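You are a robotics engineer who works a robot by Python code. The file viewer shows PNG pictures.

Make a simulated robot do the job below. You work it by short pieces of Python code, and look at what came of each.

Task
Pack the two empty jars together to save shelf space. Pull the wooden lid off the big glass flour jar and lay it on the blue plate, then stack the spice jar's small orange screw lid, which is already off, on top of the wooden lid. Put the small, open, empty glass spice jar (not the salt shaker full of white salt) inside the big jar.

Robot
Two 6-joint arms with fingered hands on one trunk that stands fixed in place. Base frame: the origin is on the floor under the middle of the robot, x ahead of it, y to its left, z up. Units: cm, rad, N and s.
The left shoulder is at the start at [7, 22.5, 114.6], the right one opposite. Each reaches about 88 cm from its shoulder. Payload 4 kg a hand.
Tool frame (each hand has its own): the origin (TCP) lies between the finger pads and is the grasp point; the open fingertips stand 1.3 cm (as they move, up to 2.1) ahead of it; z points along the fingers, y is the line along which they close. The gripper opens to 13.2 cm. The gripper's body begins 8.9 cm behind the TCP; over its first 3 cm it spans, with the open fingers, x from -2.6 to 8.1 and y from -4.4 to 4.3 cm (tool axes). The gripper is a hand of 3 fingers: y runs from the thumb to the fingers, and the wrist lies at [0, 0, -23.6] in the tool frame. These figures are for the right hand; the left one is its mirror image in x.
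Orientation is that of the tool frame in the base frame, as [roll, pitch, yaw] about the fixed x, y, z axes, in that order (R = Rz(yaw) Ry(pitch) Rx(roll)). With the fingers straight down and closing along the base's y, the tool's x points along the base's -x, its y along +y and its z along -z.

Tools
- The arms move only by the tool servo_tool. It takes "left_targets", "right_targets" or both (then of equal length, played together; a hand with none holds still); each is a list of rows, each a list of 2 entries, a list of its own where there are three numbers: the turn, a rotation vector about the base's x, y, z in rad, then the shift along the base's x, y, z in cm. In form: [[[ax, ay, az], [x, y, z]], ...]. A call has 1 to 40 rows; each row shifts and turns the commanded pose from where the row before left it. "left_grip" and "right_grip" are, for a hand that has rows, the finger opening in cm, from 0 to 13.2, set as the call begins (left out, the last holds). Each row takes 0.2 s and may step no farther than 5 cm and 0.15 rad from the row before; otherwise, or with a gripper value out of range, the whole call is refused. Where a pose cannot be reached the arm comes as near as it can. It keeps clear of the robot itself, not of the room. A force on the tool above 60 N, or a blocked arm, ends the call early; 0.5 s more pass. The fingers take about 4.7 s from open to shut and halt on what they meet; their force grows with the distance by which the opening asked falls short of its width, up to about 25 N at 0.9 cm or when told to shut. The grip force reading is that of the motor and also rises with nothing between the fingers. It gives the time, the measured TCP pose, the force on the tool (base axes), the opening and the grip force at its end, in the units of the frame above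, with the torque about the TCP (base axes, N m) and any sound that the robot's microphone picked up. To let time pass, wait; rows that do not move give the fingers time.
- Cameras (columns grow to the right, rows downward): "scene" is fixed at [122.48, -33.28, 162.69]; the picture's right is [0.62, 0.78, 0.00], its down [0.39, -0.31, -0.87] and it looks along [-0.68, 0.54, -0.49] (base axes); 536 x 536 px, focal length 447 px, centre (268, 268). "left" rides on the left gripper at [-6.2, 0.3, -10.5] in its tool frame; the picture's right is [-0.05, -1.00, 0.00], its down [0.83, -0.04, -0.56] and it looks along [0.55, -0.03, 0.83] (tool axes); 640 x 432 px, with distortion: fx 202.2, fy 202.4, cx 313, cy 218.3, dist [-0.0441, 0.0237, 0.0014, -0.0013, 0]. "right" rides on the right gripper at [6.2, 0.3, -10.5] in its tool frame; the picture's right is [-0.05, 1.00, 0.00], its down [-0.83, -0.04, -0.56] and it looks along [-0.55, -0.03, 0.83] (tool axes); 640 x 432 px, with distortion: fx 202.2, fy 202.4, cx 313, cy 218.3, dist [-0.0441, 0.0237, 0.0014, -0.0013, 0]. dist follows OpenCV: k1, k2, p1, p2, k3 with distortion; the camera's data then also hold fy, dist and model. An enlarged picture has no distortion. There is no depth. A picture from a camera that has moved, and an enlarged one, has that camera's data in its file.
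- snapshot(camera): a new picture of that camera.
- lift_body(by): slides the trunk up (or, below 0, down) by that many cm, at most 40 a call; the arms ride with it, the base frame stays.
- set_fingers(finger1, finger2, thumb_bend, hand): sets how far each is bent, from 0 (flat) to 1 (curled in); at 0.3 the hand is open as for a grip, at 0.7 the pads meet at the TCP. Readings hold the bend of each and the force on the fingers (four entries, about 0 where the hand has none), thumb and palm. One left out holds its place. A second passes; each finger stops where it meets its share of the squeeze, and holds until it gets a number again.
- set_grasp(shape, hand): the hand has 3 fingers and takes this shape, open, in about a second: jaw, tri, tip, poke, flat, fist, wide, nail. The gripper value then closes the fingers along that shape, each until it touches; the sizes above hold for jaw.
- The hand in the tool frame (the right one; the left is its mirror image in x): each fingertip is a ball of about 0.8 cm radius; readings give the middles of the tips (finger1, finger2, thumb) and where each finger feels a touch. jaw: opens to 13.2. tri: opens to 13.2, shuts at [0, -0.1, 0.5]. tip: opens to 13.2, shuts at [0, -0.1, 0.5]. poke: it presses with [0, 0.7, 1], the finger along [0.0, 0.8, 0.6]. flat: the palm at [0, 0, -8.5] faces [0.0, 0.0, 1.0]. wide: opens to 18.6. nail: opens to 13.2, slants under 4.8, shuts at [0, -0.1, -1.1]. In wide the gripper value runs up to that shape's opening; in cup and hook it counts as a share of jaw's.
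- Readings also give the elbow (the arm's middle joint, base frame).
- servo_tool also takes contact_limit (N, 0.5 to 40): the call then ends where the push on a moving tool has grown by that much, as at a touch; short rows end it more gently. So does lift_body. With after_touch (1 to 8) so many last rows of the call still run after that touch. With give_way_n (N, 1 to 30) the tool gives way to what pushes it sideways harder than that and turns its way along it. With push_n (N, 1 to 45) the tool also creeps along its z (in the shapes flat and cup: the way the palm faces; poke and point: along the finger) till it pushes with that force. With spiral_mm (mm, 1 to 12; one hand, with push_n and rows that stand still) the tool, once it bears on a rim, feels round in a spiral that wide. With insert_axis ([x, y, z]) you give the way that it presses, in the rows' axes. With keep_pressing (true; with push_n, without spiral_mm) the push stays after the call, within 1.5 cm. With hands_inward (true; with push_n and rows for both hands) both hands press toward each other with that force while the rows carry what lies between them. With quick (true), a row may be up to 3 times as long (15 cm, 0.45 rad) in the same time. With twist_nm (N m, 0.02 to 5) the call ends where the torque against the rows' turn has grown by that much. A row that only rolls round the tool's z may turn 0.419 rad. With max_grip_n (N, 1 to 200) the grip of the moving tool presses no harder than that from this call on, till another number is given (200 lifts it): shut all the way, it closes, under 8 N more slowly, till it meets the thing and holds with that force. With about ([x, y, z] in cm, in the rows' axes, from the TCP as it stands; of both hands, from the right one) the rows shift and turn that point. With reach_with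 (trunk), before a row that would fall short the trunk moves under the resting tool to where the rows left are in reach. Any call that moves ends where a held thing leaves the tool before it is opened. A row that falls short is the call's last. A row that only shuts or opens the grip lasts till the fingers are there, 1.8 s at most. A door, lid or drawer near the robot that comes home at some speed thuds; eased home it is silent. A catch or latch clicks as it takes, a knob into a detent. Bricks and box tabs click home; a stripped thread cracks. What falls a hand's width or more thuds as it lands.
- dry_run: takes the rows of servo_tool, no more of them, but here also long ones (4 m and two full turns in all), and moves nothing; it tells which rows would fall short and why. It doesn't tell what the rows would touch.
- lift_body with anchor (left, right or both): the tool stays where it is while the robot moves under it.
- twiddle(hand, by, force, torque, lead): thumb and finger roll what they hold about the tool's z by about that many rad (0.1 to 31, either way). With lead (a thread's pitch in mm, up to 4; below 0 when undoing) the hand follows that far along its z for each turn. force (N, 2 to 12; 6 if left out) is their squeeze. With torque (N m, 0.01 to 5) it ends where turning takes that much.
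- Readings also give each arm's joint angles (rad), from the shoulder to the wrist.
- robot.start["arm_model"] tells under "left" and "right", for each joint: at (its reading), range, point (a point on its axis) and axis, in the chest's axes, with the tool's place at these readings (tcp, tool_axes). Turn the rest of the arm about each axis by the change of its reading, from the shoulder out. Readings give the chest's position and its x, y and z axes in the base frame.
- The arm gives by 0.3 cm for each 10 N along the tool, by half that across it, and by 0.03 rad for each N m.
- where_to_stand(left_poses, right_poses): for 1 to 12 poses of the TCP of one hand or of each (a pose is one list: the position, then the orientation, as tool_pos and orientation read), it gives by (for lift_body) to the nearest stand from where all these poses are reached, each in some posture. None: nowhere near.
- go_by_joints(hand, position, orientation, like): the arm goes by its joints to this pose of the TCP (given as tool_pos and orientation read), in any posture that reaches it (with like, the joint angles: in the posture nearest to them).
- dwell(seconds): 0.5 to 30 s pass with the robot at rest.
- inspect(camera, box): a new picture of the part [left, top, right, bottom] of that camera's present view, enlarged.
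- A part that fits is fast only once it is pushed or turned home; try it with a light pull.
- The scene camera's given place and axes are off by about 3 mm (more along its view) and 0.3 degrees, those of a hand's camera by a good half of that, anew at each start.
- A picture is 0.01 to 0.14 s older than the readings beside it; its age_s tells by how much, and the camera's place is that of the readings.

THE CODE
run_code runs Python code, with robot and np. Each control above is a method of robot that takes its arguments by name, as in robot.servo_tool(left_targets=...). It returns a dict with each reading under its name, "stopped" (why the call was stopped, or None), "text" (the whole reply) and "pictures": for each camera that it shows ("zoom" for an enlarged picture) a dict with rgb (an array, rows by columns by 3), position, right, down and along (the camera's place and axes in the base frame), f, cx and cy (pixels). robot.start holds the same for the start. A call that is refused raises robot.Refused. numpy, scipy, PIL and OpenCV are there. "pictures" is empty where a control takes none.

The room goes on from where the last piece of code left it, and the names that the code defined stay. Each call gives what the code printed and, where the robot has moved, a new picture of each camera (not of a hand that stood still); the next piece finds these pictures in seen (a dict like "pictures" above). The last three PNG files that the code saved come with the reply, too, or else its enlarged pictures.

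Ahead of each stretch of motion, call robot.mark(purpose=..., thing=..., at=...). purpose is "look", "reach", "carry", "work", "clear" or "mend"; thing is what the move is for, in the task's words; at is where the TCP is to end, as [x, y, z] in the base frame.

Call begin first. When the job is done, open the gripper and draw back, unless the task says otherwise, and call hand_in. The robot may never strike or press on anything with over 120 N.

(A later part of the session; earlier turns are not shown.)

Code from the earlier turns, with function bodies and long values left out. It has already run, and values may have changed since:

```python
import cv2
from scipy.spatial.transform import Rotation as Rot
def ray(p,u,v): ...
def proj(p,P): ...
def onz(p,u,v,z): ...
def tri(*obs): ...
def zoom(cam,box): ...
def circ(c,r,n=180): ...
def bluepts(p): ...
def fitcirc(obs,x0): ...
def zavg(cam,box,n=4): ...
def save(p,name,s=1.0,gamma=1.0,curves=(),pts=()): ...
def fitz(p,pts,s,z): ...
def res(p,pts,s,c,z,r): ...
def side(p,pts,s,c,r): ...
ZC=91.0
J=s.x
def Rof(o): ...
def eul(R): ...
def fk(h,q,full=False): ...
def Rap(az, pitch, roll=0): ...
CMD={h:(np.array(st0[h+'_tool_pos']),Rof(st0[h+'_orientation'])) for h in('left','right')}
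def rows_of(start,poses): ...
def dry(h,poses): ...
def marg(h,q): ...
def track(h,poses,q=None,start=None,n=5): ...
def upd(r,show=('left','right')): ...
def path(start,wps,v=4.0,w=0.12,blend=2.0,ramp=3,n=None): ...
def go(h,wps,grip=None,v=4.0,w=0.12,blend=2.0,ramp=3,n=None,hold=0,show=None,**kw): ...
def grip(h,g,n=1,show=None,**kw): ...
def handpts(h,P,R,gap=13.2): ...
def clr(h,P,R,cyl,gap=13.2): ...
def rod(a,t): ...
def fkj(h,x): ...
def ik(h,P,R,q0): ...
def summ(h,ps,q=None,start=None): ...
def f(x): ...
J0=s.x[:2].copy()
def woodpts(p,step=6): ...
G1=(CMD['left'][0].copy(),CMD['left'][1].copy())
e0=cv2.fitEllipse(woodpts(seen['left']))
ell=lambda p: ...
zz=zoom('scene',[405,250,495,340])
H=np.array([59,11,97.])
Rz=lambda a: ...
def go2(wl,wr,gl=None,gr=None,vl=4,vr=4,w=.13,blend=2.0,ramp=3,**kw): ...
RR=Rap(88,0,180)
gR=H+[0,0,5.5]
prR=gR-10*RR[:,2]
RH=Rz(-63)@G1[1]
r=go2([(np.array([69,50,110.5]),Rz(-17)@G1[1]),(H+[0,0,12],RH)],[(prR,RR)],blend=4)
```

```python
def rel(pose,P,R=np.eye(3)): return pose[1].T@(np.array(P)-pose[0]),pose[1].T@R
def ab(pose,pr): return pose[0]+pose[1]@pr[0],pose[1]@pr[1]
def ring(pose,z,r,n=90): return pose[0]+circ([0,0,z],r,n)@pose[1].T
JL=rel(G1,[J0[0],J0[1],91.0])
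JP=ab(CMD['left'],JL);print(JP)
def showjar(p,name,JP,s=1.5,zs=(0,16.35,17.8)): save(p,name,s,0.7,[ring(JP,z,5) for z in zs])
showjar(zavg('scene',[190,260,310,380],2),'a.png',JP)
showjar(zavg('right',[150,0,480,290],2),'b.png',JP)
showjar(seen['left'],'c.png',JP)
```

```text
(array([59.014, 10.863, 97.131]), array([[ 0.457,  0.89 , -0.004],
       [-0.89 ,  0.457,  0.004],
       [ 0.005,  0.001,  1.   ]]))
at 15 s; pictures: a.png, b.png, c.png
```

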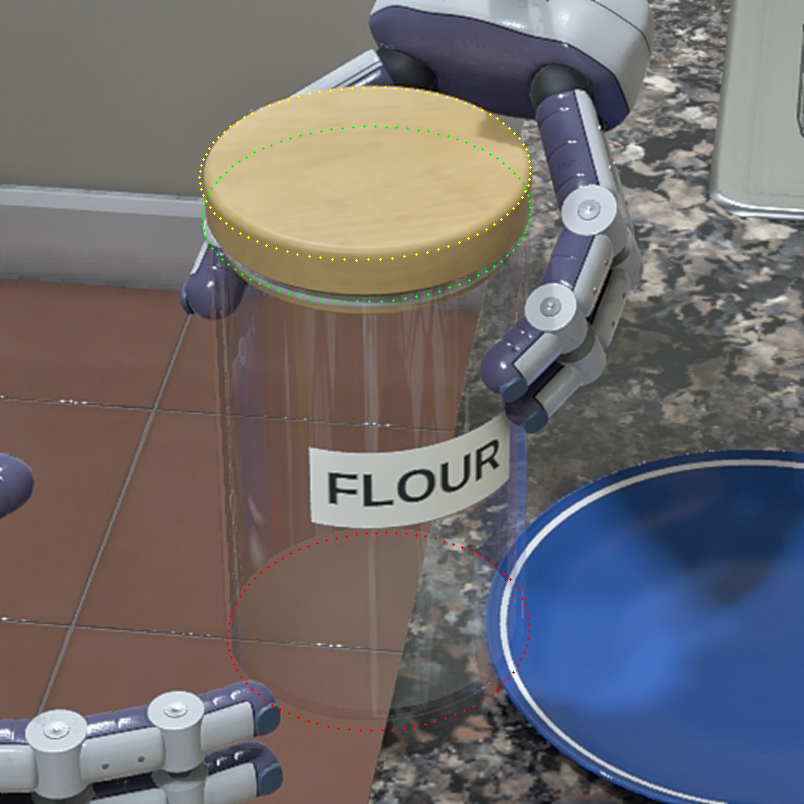

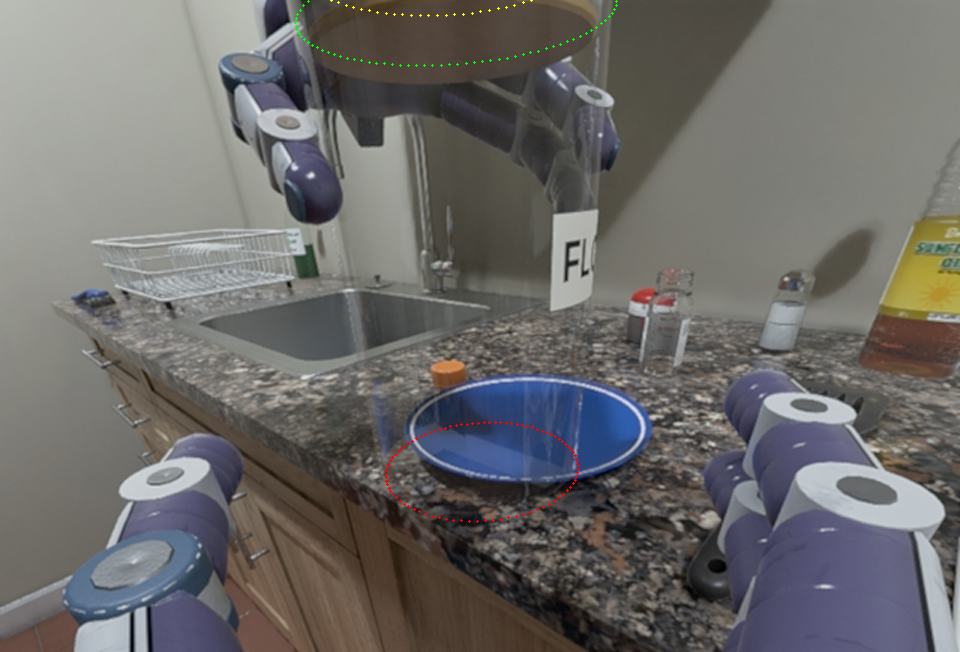

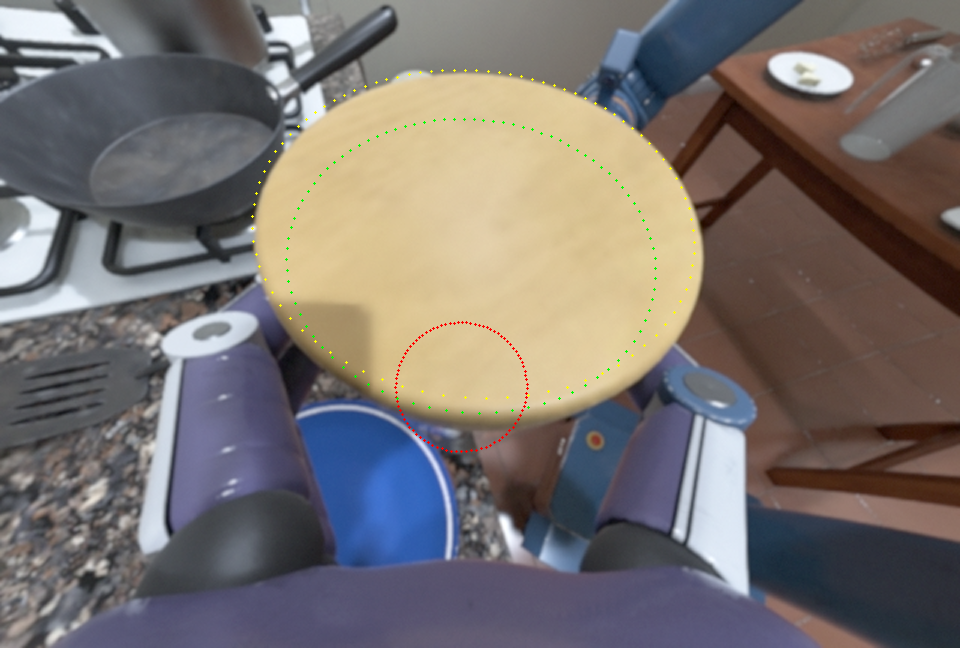

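```python
gR=np.array([58.9,11.3,102.9])
robot.mark(purpose='reach',thing='big glass flour jar',at=gR.tolist())
r=go('right',[(gR,RR)],v=2.5,ramp=2)
assert np.linalg.norm(CMD['right'][0]-gR)<0.6 and not r['stopped']
r=grip('right',8.0,max_grip_n=25,show=('left','right'))
```

```text
t 16.8 stopped None
  right_tool_pos: [58.73, 11.13, 102.79]
  right_orientation: [-2.746, -1.564, 1.138]
  right_contact_force: [0.2, 0.5, -0.3]
  right_torque: [-0.01, 0.03, -0.03]
  right_finger_gap: 13.2
  right_grasp_force: 0.0
  right_bend: [0.3, 0.3, 0.3]
  right_finger forces: [0.0, 0.1, 0.1, 0.1, 0.0, 0.0]
  right_fingertips: [[1.15, 7.48, 0.47], [-1.21, 7.37, 0.48], [0.0, -7.46, 0.46]]
  right_joint angles: [2.119, -0.271, 0.0, 1.497, 1.868, -1.525, -0.97]
  right joints allow a turn about the tool's z of: [3.84, -2.094]
  chest position: [2.2, 0.07, 114.52]
t 18.3 stopped None
  left_tool_pos: [58.91, 10.97, 109.13]
  left_orientation: [-3.133, 1.028, 2.017]
  left_contact_force: [-1.2, -0.4, -4.3]
  left_mean force: [-0.99, -0.11, -4.01]
  left_torque: [-0.02, 0.1, 0.01]
  left_finger_gap: 9.04
  left_grasp_force: 24.8
  left_bend: [0.44, 0.43, 0.42]
  left_finger forces: [12.7, 12.7, 0.1, 0.0, 26.5, 0.1]
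  left_fingertips: [[-1.18, 5.14, 0.6], [1.2, 5.24, 0.48], [-0.02, -5.71, 0.37]]
  left_touch: [[-1.05, 4.55, 0.32], [1.13, 4.76, 0.52], [-0.01, -5.24, -0.41]]
  left_joint angles: [2.716, 0.276, 0.0, 1.897, 1.134, -0.819, -0.555]
  right_tool_pos: [58.86, 11.19, 102.68]
  right_orientation: [-2.732, -1.566, 1.126]
  right_contact_force: [1.9, 0.0, 0.5]
  right_mean force: [0.97, 0.19, -0.03]
  right_torque: [-0.03, -0.03, 0.0]
  right_finger_gap: 9.13
  right_grasp_force: 24.7
  right_bend: [0.43, 0.43, 0.43]
  right_finger forces: [13.2, 13.2, 0.1, 0.0, 24.6, 0.0]
  right_fingertips: [[1.13, 5.26, 0.56], [-1.11, 5.17, 0.53], [-0.01, -5.7, 0.46]]
  right_touch: [[1.21, 4.7, 0.5], [-1.23, 4.69, 0.47], [0.0, -5.05, 0.02]]
  right_joint angles: [2.119, -0.269, 0.0, 1.496, 1.866, -1.527, -0.969]
  right joints allow a turn about the tool's z of: [3.84, -2.094]
  chest position: [2.19, 0.05, 114.52]
at 18 s; pictures: scene, right
```

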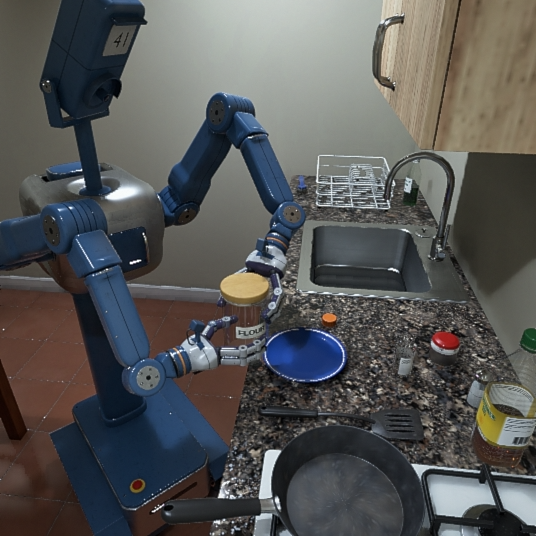

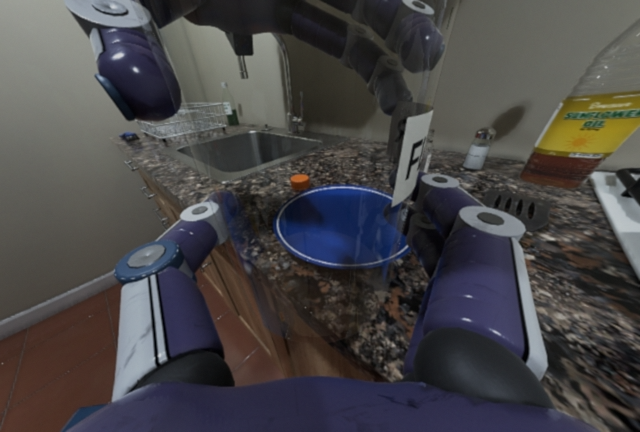

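```python
JP=(np.array([58.85,10.95,97.13]),JP[1]);JR=rel(CMD['right'],*JP)
HL=(CMD['left'][0].copy(),CMD['left'][1].copy());HR=(CMD['right'][0].copy(),CMD['right'][1].copy())
robot.mark(purpose='reach',thing='wooden lid',at=[58.9,11,114.7])
r=grip('left',12.6,show=('left','right'))
JP=ab(CMD['right'],JR);print(JP)
showjar(zavg('scene',[190,260,310,380],2),'a.png',JP)
RLID=Rap(-55,90)
ps=path(CMD['left'],[(JP[0]+JP[1]@[0,0,17.7],RLID)])
print([round(clr('left',p,r,(JP[0][0],JP[0][1],97,115,5),12.6),1) for p,r in ps])
showjar(robot.snapshot(camera='left')['pictures']['left'],'c.png',JP)
```

```text
t 20.5 stopped None
  left_tool_pos: [58.97, 11.09, 109.09]
  left_orientation: [-3.138, 1.027, 2.015]
  left_contact_force: [0.7, 0.1, 0.8]
  left_mean force: [-0.25, -0.12, -0.96]
  left_torque: [0.0, -0.02, 0.0]
  left_finger_gap: 12.62
  left_grasp_force: 0.1
  left_bend: [0.32, 0.32, 0.31]
  left_finger forces: [0.1, 0.1, 0.0, 0.0, 0.0, 0.1]
  left_fingertips: [[-1.21, 7.16, 0.55], [1.17, 7.12, 0.59], [0.0, -7.29, 0.44]]
  left_joint angles: [2.716, 0.283, 0.0, 1.899, 1.133, -0.813, -0.56]
  right_tool_pos: [58.82, 11.18, 102.74]
  right_orientation: [-2.834, -1.563, 1.226]
  right_contact_force: [-0.6, -0.7, -0.2]
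  right_mean force: [0.41, -0.1, 0.09]
  right_torque: [0.02, -0.03, 0.03]
  right_finger_gap: 8.97
  right_grasp_force: 25.5
  right_bend: [0.43, 0.43, 0.42]
  right_finger forces: [12.8, 12.7, 0.0, 0.0, 25.6, 0.0]
  right_fingertips: [[1.13, 5.26, 0.56], [-1.11, 5.17, 0.53], [0.01, -5.72, 0.27]]
  right_touch: [[1.14, 4.63, 0.43], [-1.19, 4.75, 0.49], [-0.03, -5.14, -0.01]]
  right_joint angles: [2.119, -0.269, 0.0, 1.499, 1.868, -1.525, -0.972]
  left joints allow a turn about the tool's z of: [2.443, -3.491]
  chest position: [2.19, 0.07, 114.52]
(array([58.806, 10.923, 97.191]), array([[ 0.455,  0.89 , -0.003],
       [-0.89 ,  0.455,  0.007],
       [ 0.007, -0.   ,  1.   ]]))
[np.float64(0.3), np.float64(0.3), np.float64(0.1), np.float64(-0.1), np.float64(-0.2), np.float64(-0.1), np.float64(0.1), np.float64(0.3), np.float64(0.6), np.float64(0.7), np.float64(0.9), np.float64(0.9)]
at 20 s; pictures: scene, right, left, a.png, c.png
```

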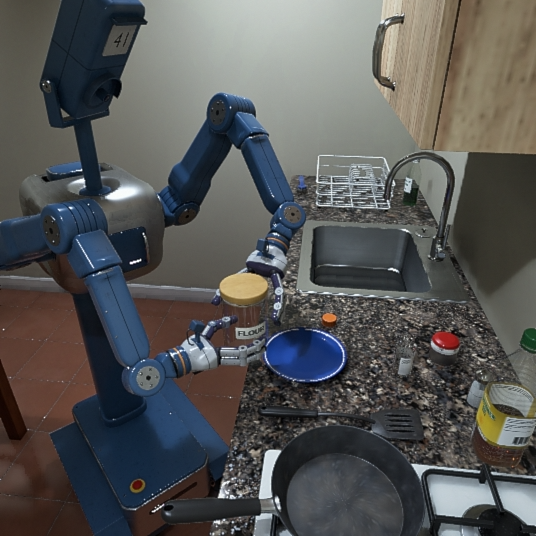

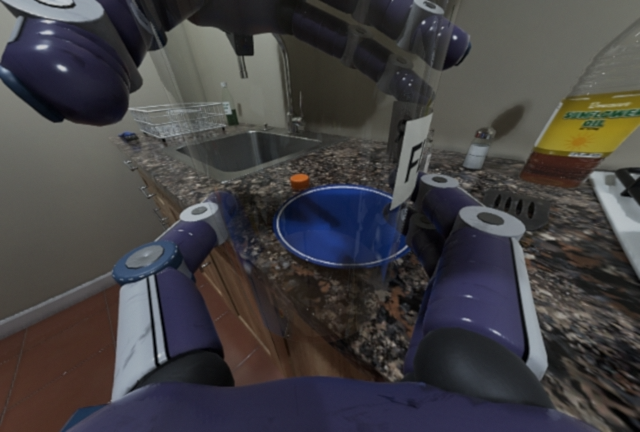

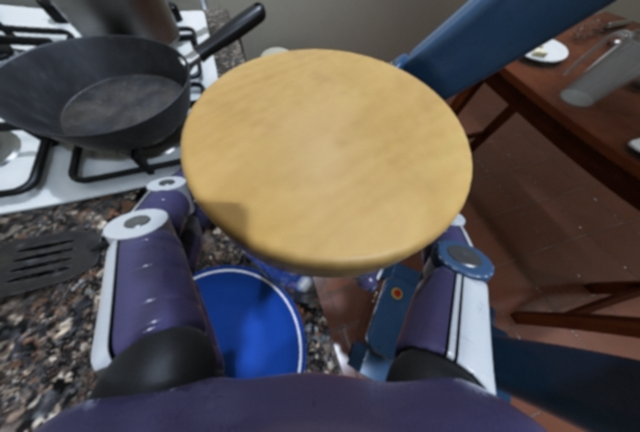

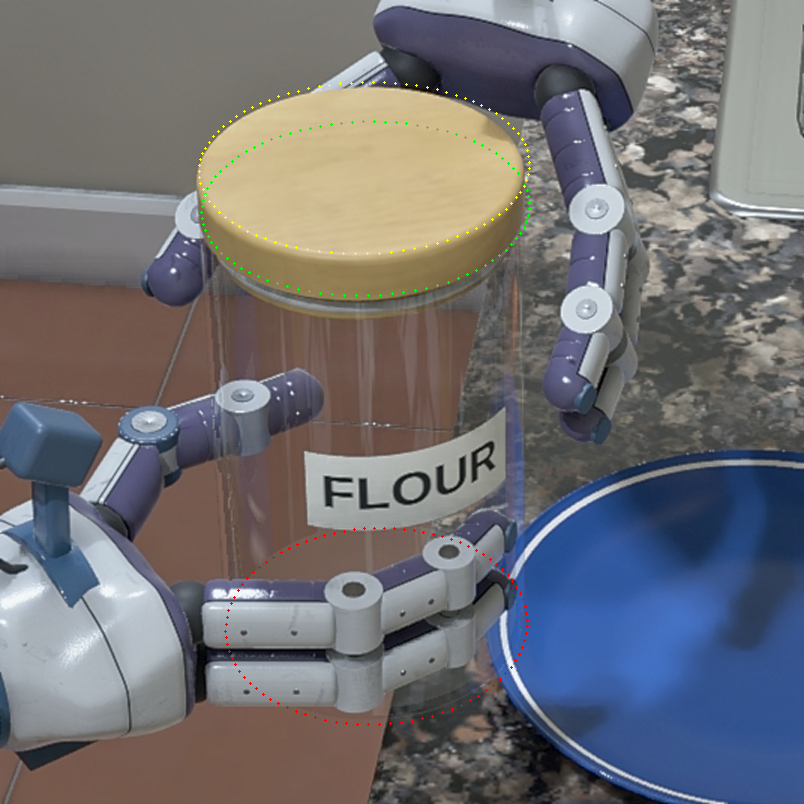

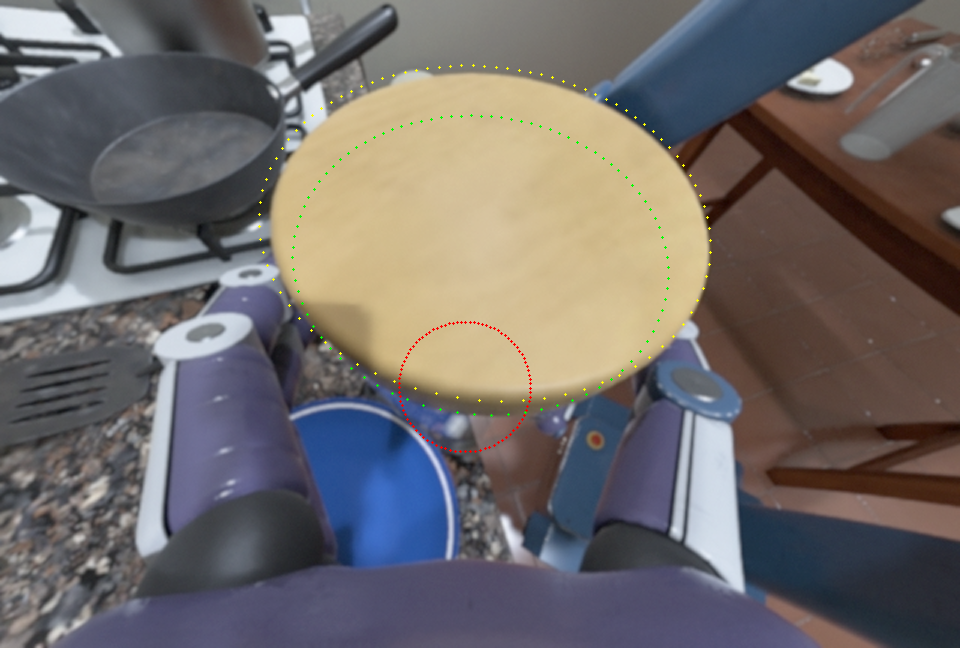

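```python
LC=np.array([58.72,11.0,114.7])
wps=[(LC+[-0.2,0.4,-2.2],Rap(-62,45)),(LC,RLID)]
ps=path(CMD['left'],wps,v=2,blend=1)
print([float(round(clr('left',p,r,(LC[0],LC[1],97,115,5),12.6),1)) for p,r in ps])
r=go('left',wps,v=2,blend=1,show=('left','right'))
JP=ab(CMD['right'],JR);print(JP)
showjar(zavg('scene',[200,245,290,335],2),'a.png',JP)
showjar(robot.snapshot(camera='left')['pictures']['left'],'c.png',JP)
```

```text
[0.3, 0.3, 0.4, 0.4, 0.4, 0.4, 0.5, 0.6, 0.7, 0.8, 0.8, 0.8]
t 23.5 stopped None
  left_tool_pos: [58.73, 10.95, 114.86]
  left_orientation: [-3.141, -0.001, 2.182]
  left_contact_force: [0.4, -1.0, 0.3]
  left_torque: [0.03, -0.01, 0.02]
  left_finger_gap: 12.62
  left_grasp_force: 0.1
  left_bend: [0.32, 0.32, 0.31]
  left_finger forces: [0.0, 0.0, 0.0, 0.0, 0.1, 0.1]
  left_fingertips: [[-1.21, 7.16, 0.55], [1.17, 7.12, 0.59], [0.0, -7.29, 0.44]]
  left_joint angles: [2.649, -0.248, 0.0, 1.197, 0.218, -1.424, 0.702]
  right_tool_pos: [58.83, 11.16, 102.74]
  right_orientation: [-2.814, -1.566, 1.204]
  right_contact_force: [0.4, 0.6, -0.7]
  right_torque: [-0.01, -0.04, 0.0]
  right_finger_gap: 8.97
  right_grasp_force: 25.2
  right_bend: [0.43, 0.43, 0.42]
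  right_finger forces: [12.7, 12.7, 0.0, 0.0, 25.6, 0.1]
  right_fingertips: [[1.13, 5.26, 0.56], [-1.11, 5.17, 0.53], [0.01, -5.72, 0.27]]
  right_touch: [[1.21, 4.65, 0.41], [-1.15, 4.8, 0.51], [0.03, -5.16, 0.03]]
  right_joint angles: [2.119, -0.269, 0.0, 1.499, 1.868, -1.525, -0.972]
  left joints allow a turn about the tool's z of: [3.665, -2.269]
  chest position: [2.21, 0.05, 114.52]
(array([58.821, 10.919, 97.19 ]), array([[ 0.453,  0.891, -0.004],
       [-0.891,  0.453,  0.004],
       [ 0.005,  0.002,  1.   ]]))
at 24 s; pictures: scene, left, a.png, c.png
```

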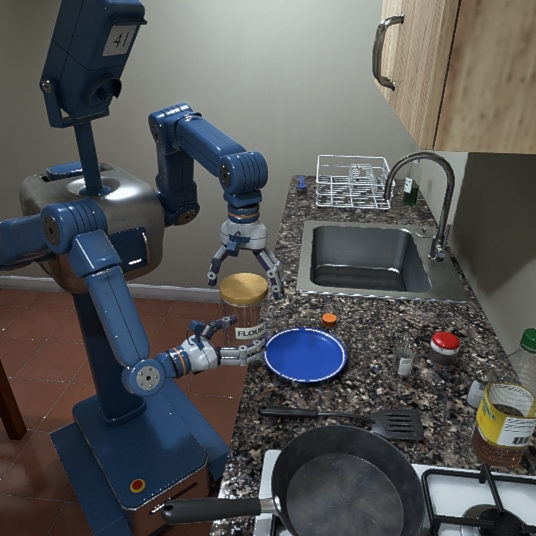

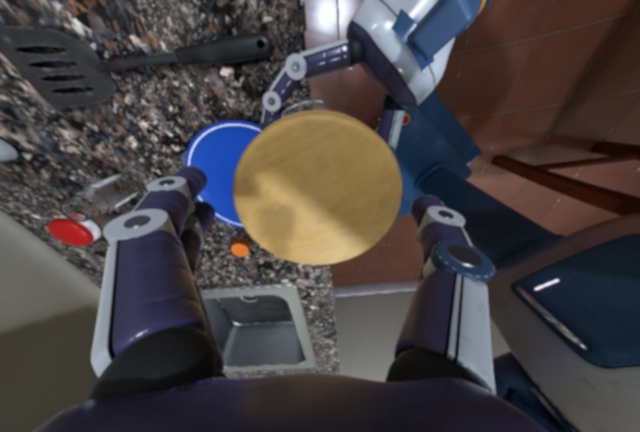

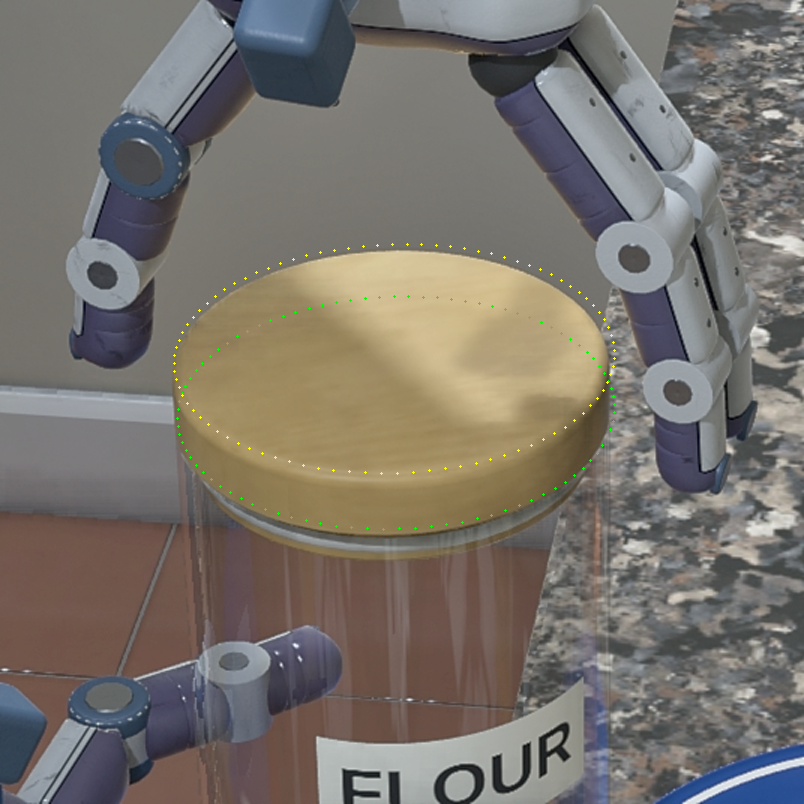

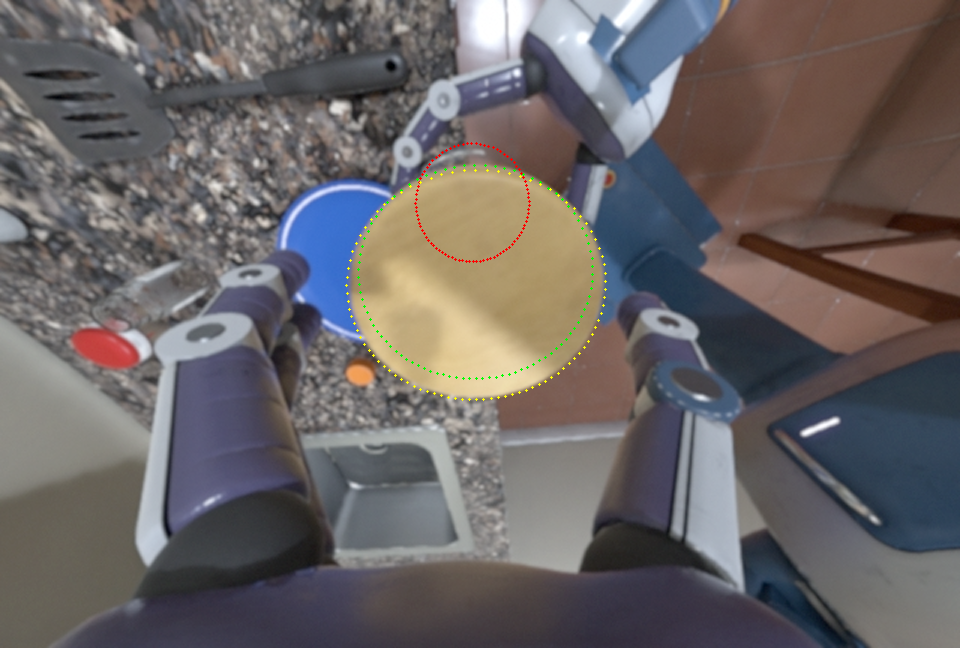

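```python
r=upd(robot.servo_tool(left_targets=[[[0,0,0],[0.04,0,-0.22]]]+[[[0,0,0],[0,0,0]]]*6,left_grip=8.0,max_grip_n=25))
JP=ab(CMD['right'],JR)
showjar(zavg('scene',[200,245,290,335],2),'a.png',JP)
```

```text
t 25.9 stopped None
  left_tool_pos: [58.78, 11.05, 114.52]
  left_orientation: [-3.141, 0.001, 2.182]
  left_contact_force: [0.0, 0.6, -0.4]
  left_mean force: [-0.02, -0.04, 0.01]
  left_torque: [0.03, -0.03, -0.04]
  left_finger_gap: 8.91
  left_grasp_force: 25.3
  left_bend: [0.44, 0.44, 0.44]
  left_finger forces: [12.7, 13.0, 0.1, 0.0, 25.5, 0.0]
  left_fingertips: [[-1.21, 5.13, 0.55], [1.14, 5.09, 0.53], [0.02, -5.7, 0.54]]
  left_touch: [[-1.05, 4.62, 0.67], [1.05, 4.53, 0.44], [0.07, -5.25, 0.07]]
  left_joint angles: [2.651, -0.251, 0.0, 1.208, 0.222, -1.414, 0.7]
  right_tool_pos: [58.82, 11.16, 102.74]
  right_orientation: [-2.826, -1.565, 1.216]
  right_contact_force: [0.6, 0.1, 0.4]
  right_mean force: [-0.17, -0.02, 0.02]
  right_torque: [0.04, 0.02, 0.02]
  right_finger_gap: 8.91
  right_grasp_force: 24.7
  right_bend: [0.43, 0.43, 0.42]
  right_finger forces: [12.7, 12.7, 0.1, 0.0, 25.5, 0.0]
  right_fingertips: [[1.13, 5.26, 0.56], [-1.11, 5.17, 0.53], [0.01, -5.72, 0.27]]
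  right_touch: [[1.2, 4.67, 0.41], [-1.24, 4.69, 0.42], [0.11, -5.16, 0.05]]
  right_joint angles: [2.119, -0.269, 0.0, 1.499, 1.868, -1.525, -0.972]
  left joints allow a turn about the tool's z of: [3.665, -2.269]
  chest position: [2.2, 0.05, 114.52]
at 26 s; pictures: scene, left, a.png
```

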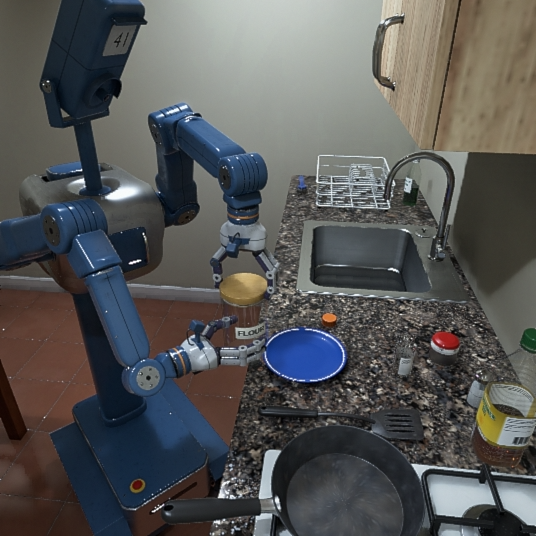

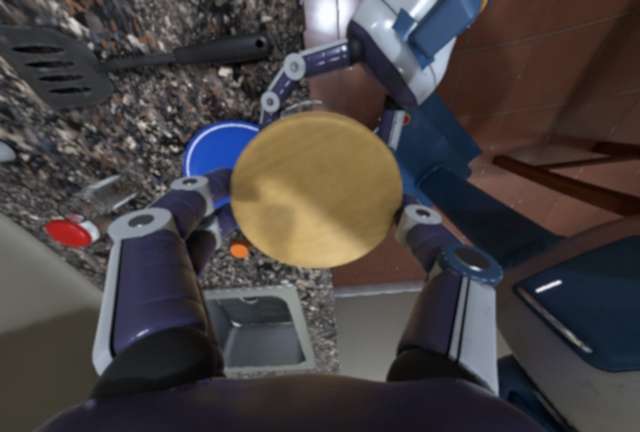

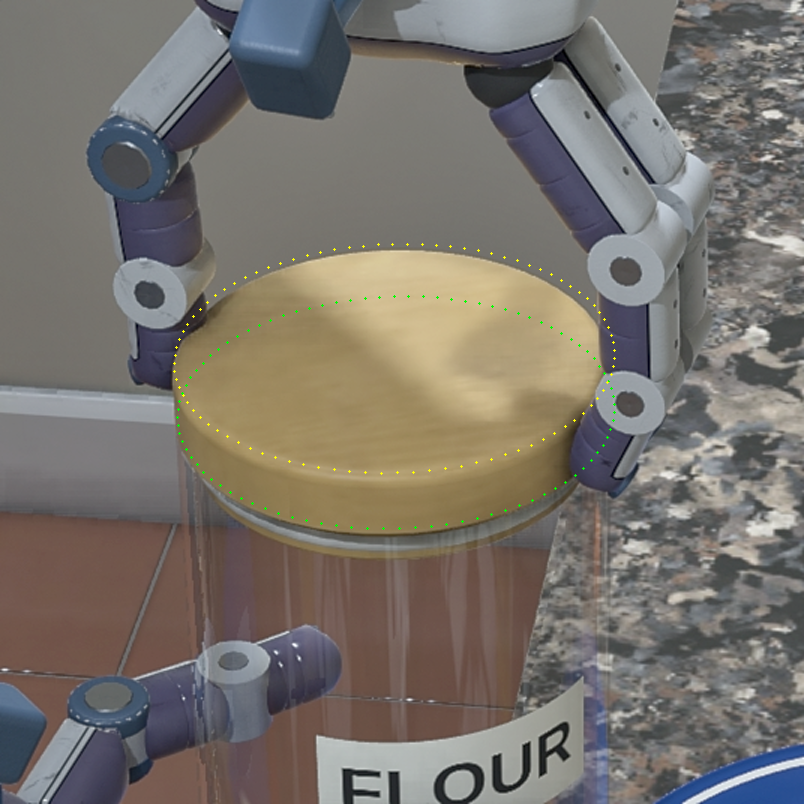

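```python
GLID=(CMD['left'][0].copy(),CMD['left'][1].copy())
robot.mark(purpose='work',thing='wooden lid',at=(GLID[0]+[0,0,3]).tolist())
r=go('left',[(GLID[0]+[0,0,3.0],GLID[1])],v=0.35,ramp=1,contact_limit=30,show=('left','right'))
JP=ab(CMD['right'],JR)
showjar(zavg('scene',[190,245,320,375],2),'a.png',JP)
```

```text
t 28.4 stopped None
  left_tool_pos: [58.62, 11.07, 117.42]
  left_orientation: [-3.139, 0.001, 2.182]
  left_contact_force: [-0.1, -0.5, -0.6]
  left_torque: [-0.03, 0.0, 0.03]
  left_finger_gap: 8.91
  left_grasp_force: 24.7
  left_bend: [0.44, 0.44, 0.44]
  left_finger forces: [12.5, 12.9, 0.1, 0.1, 25.6, 0.0]
  left_fingertips: [[-1.21, 5.13, 0.55], [1.14, 5.09, 0.53], [0.02, -5.7, 0.54]]
  left_touch: [[-1.01, 4.59, 0.65], [1.0, 4.58, 0.51], [0.01, -5.17, 0.12]]
  left_joint angles: [2.656, -0.237, 0.0, 1.126, 0.209, -1.501, 0.712]
  right_tool_pos: [58.82, 11.16, 102.75]
  right_orientation: [-2.816, -1.567, 1.207]
  right_contact_force: [0.0, 0.0, 0.3]
  right_torque: [0.0, 0.0, -0.03]
  right_finger_gap: 8.95
  right_grasp_force: 24.9
  right_bend: [0.44, 0.44, 0.42]
  right_finger forces: [12.7, 12.7, 0.0, 0.0, 25.5, 0.0]
  right_fingertips: [[1.13, 5.26, 0.56], [-1.11, 5.17, 0.53], [0.01, -5.72, 0.27]]
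  right_touch: [[1.24, 4.7, 0.37], [-1.15, 4.65, 0.43], [-0.05, -5.19, 0.0]]
  right_joint angles: [2.119, -0.269, 0.0, 1.499, 1.868, -1.525, -0.972]
  left joints allow a turn about the tool's z of: [3.665, -2.269]
  chest position: [2.2, 0.05, 114.52]
  heard: pop
at 28 s; pictures: scene, left, a.png
```

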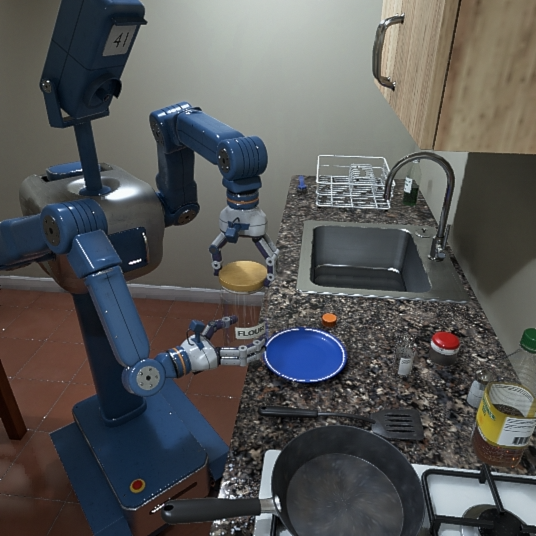

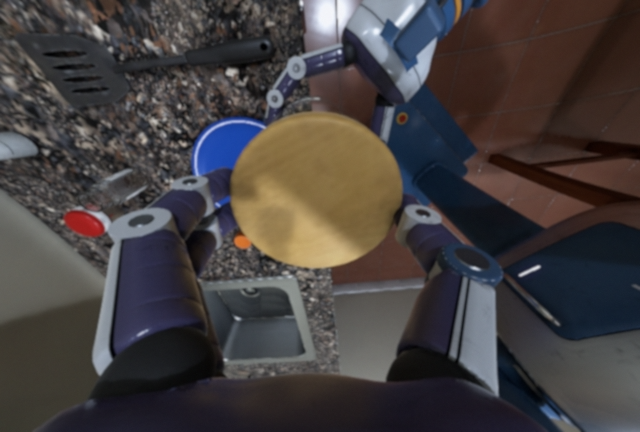

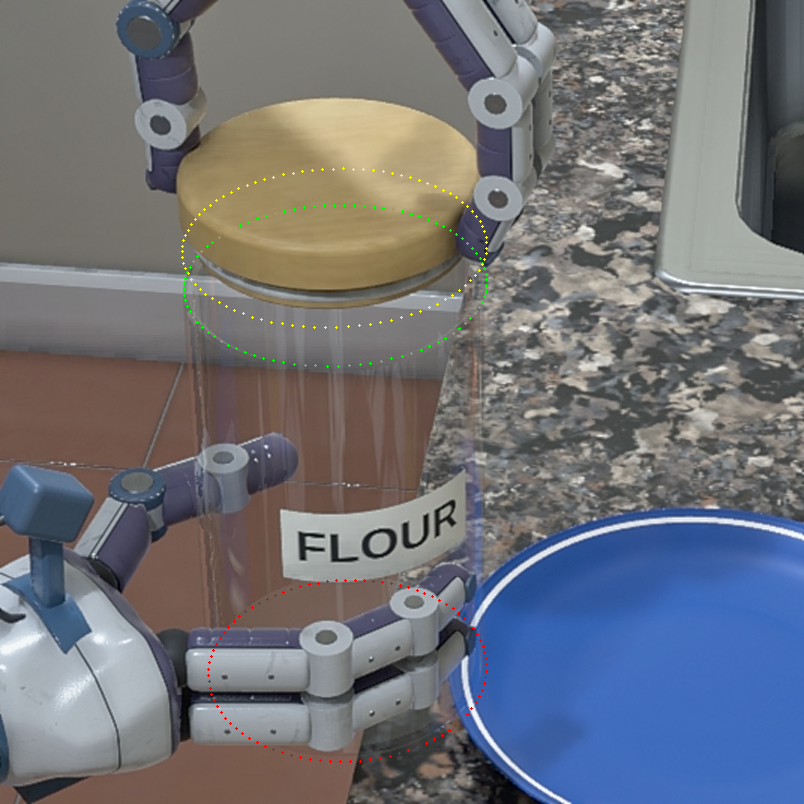

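```python
PC=np.array([63.1,25.05])
robot.mark(purpose='carry',thing='wooden lid',at=[63.1,25.05,93.7])
wps=[(np.r_[PC+[-0.2,-0.5],117.2],RLID),(np.r_[PC,95.3],RLID)]
ps=path(CMD['left'],wps,blend=2.5)
for p,r_ in ps:
    assert np.hypot(*(p[:2]-JP[0][:2]))>11.5 or p[2]>116.5,p
r=go('left',wps,blend=2.5)
assert not r['stopped']
r=go('left',[(np.r_[PC,93.0],RLID)],v=0.25,ramp=0.5,contact_limit=2.5)
save(zavg('scene',[255,300,365,410],2),'a.png',1.5,0.7)
```

```text
t 31.4 stopped None
  left_tool_pos: [63.2, 25.13, 95.41]
  left_orientation: [3.14, -0.002, 2.18]
  left_contact_force: [-0.3, 0.0, -0.5]
  left_torque: [0.0, -0.03, 0.02]
  left_finger_gap: 8.9
  left_grasp_force: 24.6
  left_bend: [0.44, 0.44, 0.44]
  left_finger forces: [12.5, 12.8, 0.0, 0.1, 25.4, 0.0]
  left_fingertips: [[-1.21, 5.13, 0.55], [1.14, 5.09, 0.53], [0.02, -5.7, 0.54]]
  left_touch: [[-1.0, 4.64, 0.54], [1.1, 4.6, 0.55], [-0.06, -5.21, 0.06]]
  left_joint angles: [2.335, 0.058, 0.0, 1.328, -0.051, -0.986, 0.593]
  left joints allow a turn about the tool's z of: [3.491, -2.269]
  chest position: [2.2, 0.06, 114.52]
t 33.9 stopped stopped in row 10 (left hand): the force on the tool changed by as much as was asked; the commanded pose now lies on the row's line, as far along as the tool got
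  left_tool_pos: [63.05, 24.82, 93.67]
  left_orientation: [3.14, -0.002, 2.18]
  left_contact_force: [0.1, 0.2, 1.3]
  left_torque: [0.01, -0.01, 0.0]
  left_finger_gap: 8.87
  left_grasp_force: 24.6
  left_bend: [0.44, 0.44, 0.43]
  left_finger forces: [12.4, 12.7, 0.1, 0.0, 25.7, 0.0]
  left_fingertips: [[-1.21, 5.13, 0.55], [1.14, 5.09, 0.53], [0.02, -5.7, 0.54]]
  left_touch: [[-1.01, 4.68, 0.58], [1.08, 4.61, 0.52], [-0.02, -5.18, 0.05]]
  left_joint angles: [2.307, 0.054, 0.0, 1.337, -0.047, -0.949, 0.595]
  left joints allow a turn about the tool's z of: [3.491, -2.269]
  chest position: [2.15, -0.08, 114.53]
  stopped in row 10 (left hand): the force on the tool changed by as much as was asked; the commanded pose now lies on the row's line, as far along as the tool got
at 34 s; pictures: scene, right, left, a.png
```

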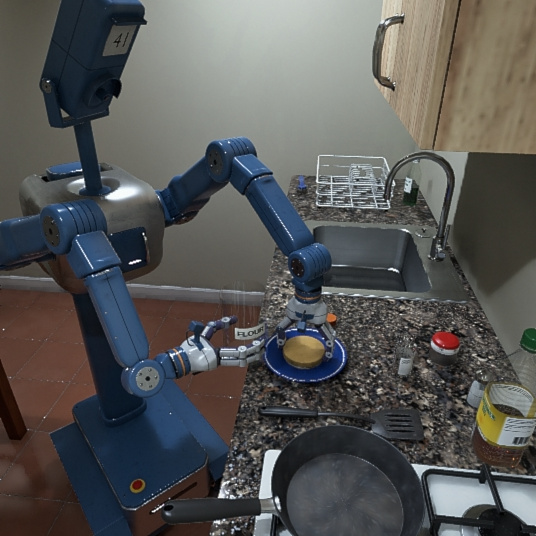

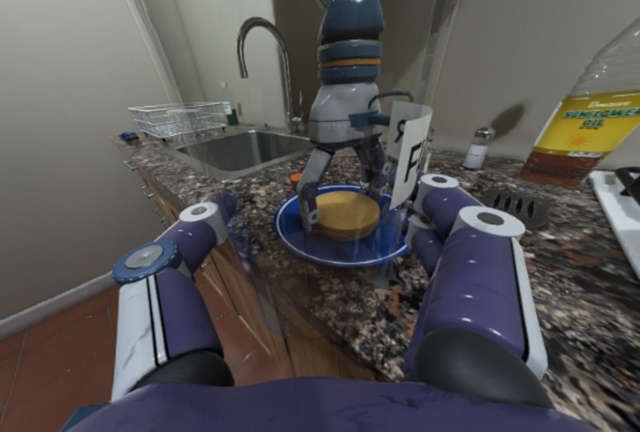

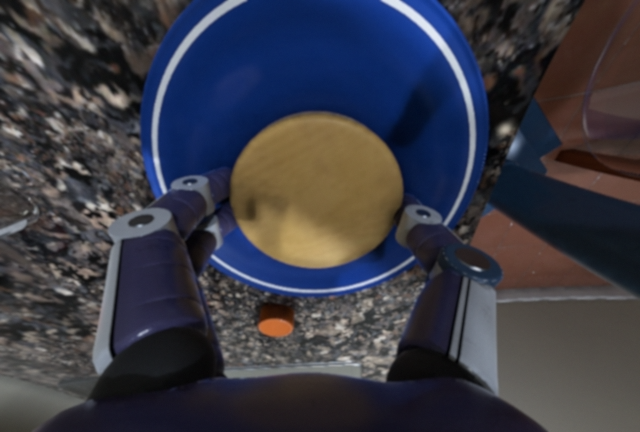

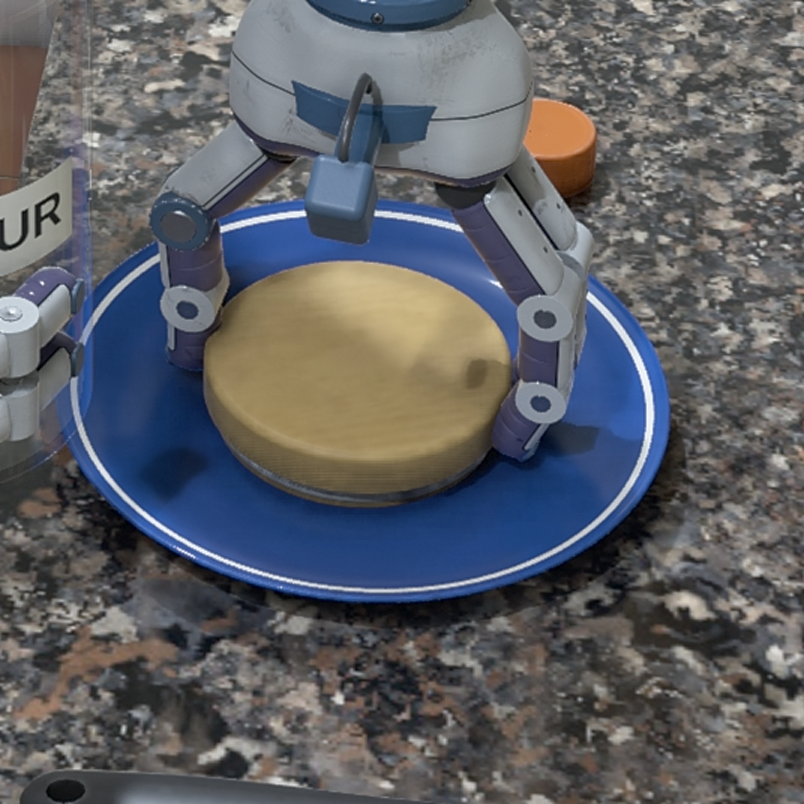

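```python
WL=CMD['left'][0].copy()
robot.mark(purpose='clear',thing='wooden lid',at=(WL+[0,0,4]).tolist())
r=grip('left',11.2,show=('x',))
r=go('left',[(WL+[0,0.2,4],RLID)],v=2,ramp=1,show=('x',))
RO=Rap(-30,90)
robot.mark(purpose='reach',thing='small orange screw lid',at=[56.6,39.9,92.6])
r=go('left',[([57.5,38,98],Rap(-33,90)),([56.6,39.9,95.2],RO)],grip=6.0,v=3)
zo=zavg('left',[230,110,400,250],2)
save(zo,'a.png',1.5,0.8,[circ([56.6,39.9,92.75],1.85,40),circ([56.6,39.9,91],1.85,40)])
save(zavg('scene',[280,250,380,350],2),'b.png',1.5,0.7)
```

```text
t 35.2 stopped None
  left joints allow a turn about the tool's z of: [3.491, -2.269]
  chest position: [2.18, -0.06, 114.53]
t 36.4 stopped None
  left joints allow a turn about the tool's z of: [3.491, -2.269]
  chest position: [2.17, -0.06, 114.53]
t 38.6 stopped None
  left_tool_pos: [56.56, 39.96, 95.21]
  left_orientation: [-3.14, 0.003, 2.621]
  left_contact_force: [-0.4, -0.5, -0.6]
  left_torque: [-0.02, 0.05, 0.0]
  left_finger_gap: 5.96
  left_grasp_force: 0.0
  left_bend: [0.52, 0.52, 0.52]
  left_finger forces: [0.1, 0.1, 0.0, 0.1, 0.1, 0.0]
  left_fingertips: [[-1.24, 3.88, 0.47], [1.17, 3.84, 0.47], [-0.08, -3.88, 0.41]]
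  left_joint angles: [2.494, 0.49, 0.0, 1.51, -0.464, -0.956, 1.014]
  left joints allow a turn about the tool's z of: [3.84, -1.92]
  chest position: [2.17, -0.05, 114.53]
at 39 s; pictures: scene, left, a.png, b.png
```

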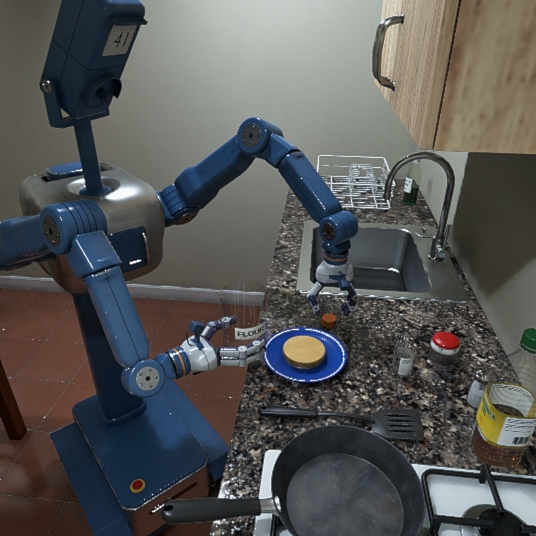

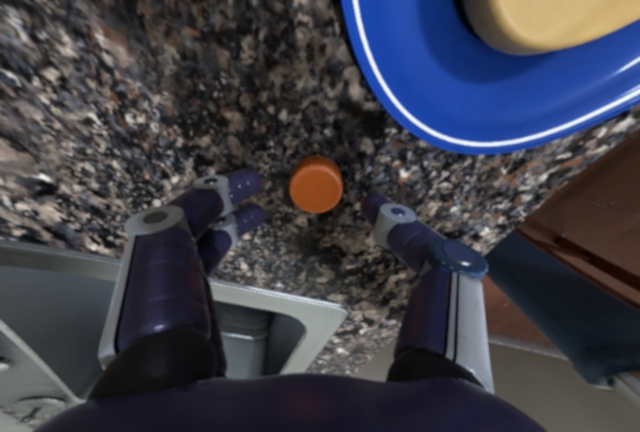

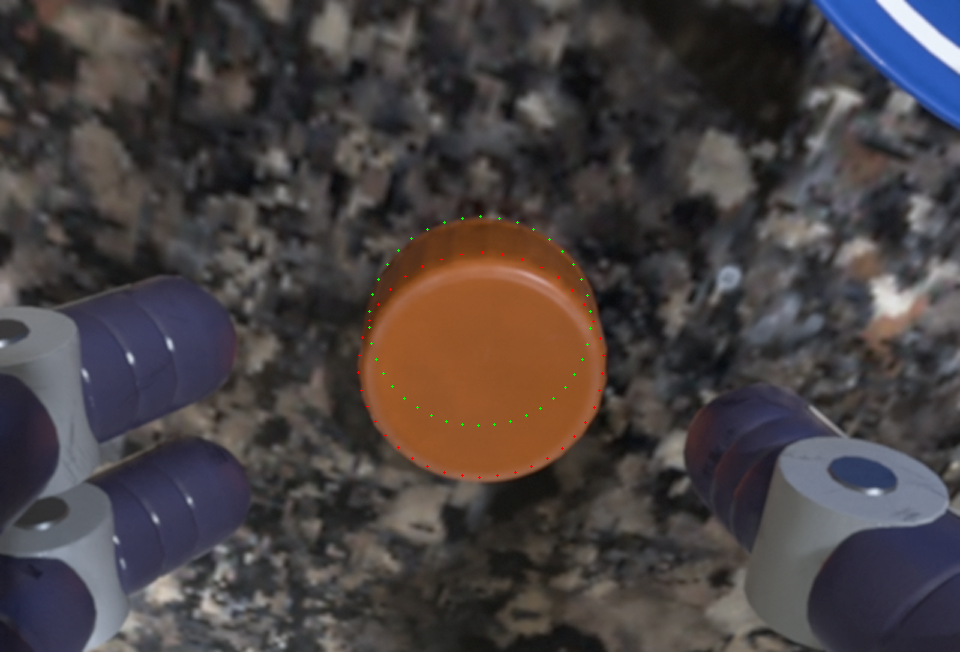

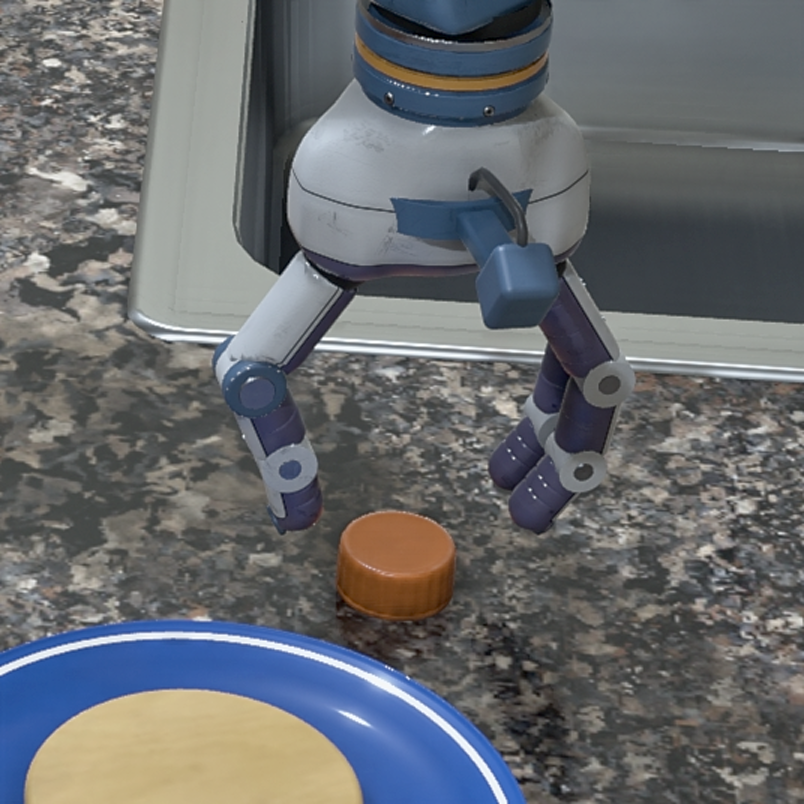

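```python
r=go('left',[([56.55,39.9,92.6],RO)],v=1.2,ramp=1,show=('x',))
r=grip('left',2.0,max_grip_n=9)
zc=zavg('scene',[280,255,380,355],2);save(zc,'b.png',1.6,0.7)
lc=robot.snapshot(camera='left')['pictures']['left'];save(lc,'a.png',2,0.7)
GO=(CMD['left'][0].copy(),CMD['left'][1].copy())
```

```text
t 40.0 stopped None
  left joints allow a turn about the tool's z of: [3.84, -1.92]
  chest position: [2.15, -0.06, 114.53]
t 41.3 stopped None
  left_tool_pos: [56.6, 39.79, 92.38]
  left_orientation: [-3.138, -0.005, 2.618]
  left_contact_force: [-0.3, 0.3, 0.3]
  left_mean force: [-0.01, -0.04, -0.13]
  left_torque: [-0.04, 0.01, 0.02]
  left_finger_gap: 3.34
  left_grasp_force: 8.8
  left_bend: [0.61, 0.6, 0.6]
  left_finger forces: [3.3, 5.0, 0.0, 0.1, 8.2, 0.1]
  left_fingertips: [[-1.22, 2.44, 0.48], [1.22, 2.52, 0.51], [-0.04, -2.36, 0.39]]
  left_touch: [[-0.79, 1.8, 0.45], [0.83, 2.06, 0.53], [0.14, -1.92, 0.39]]
  left_joint angles: [2.438, 0.487, 0.0, 1.513, -0.464, -0.906, 1.012]
  left joints allow a turn about the tool's z of: [3.84, -1.92]
  chest position: [2.17, -0.06, 114.53]
at 41 s; pictures: scene, left, b.png, a.png
```

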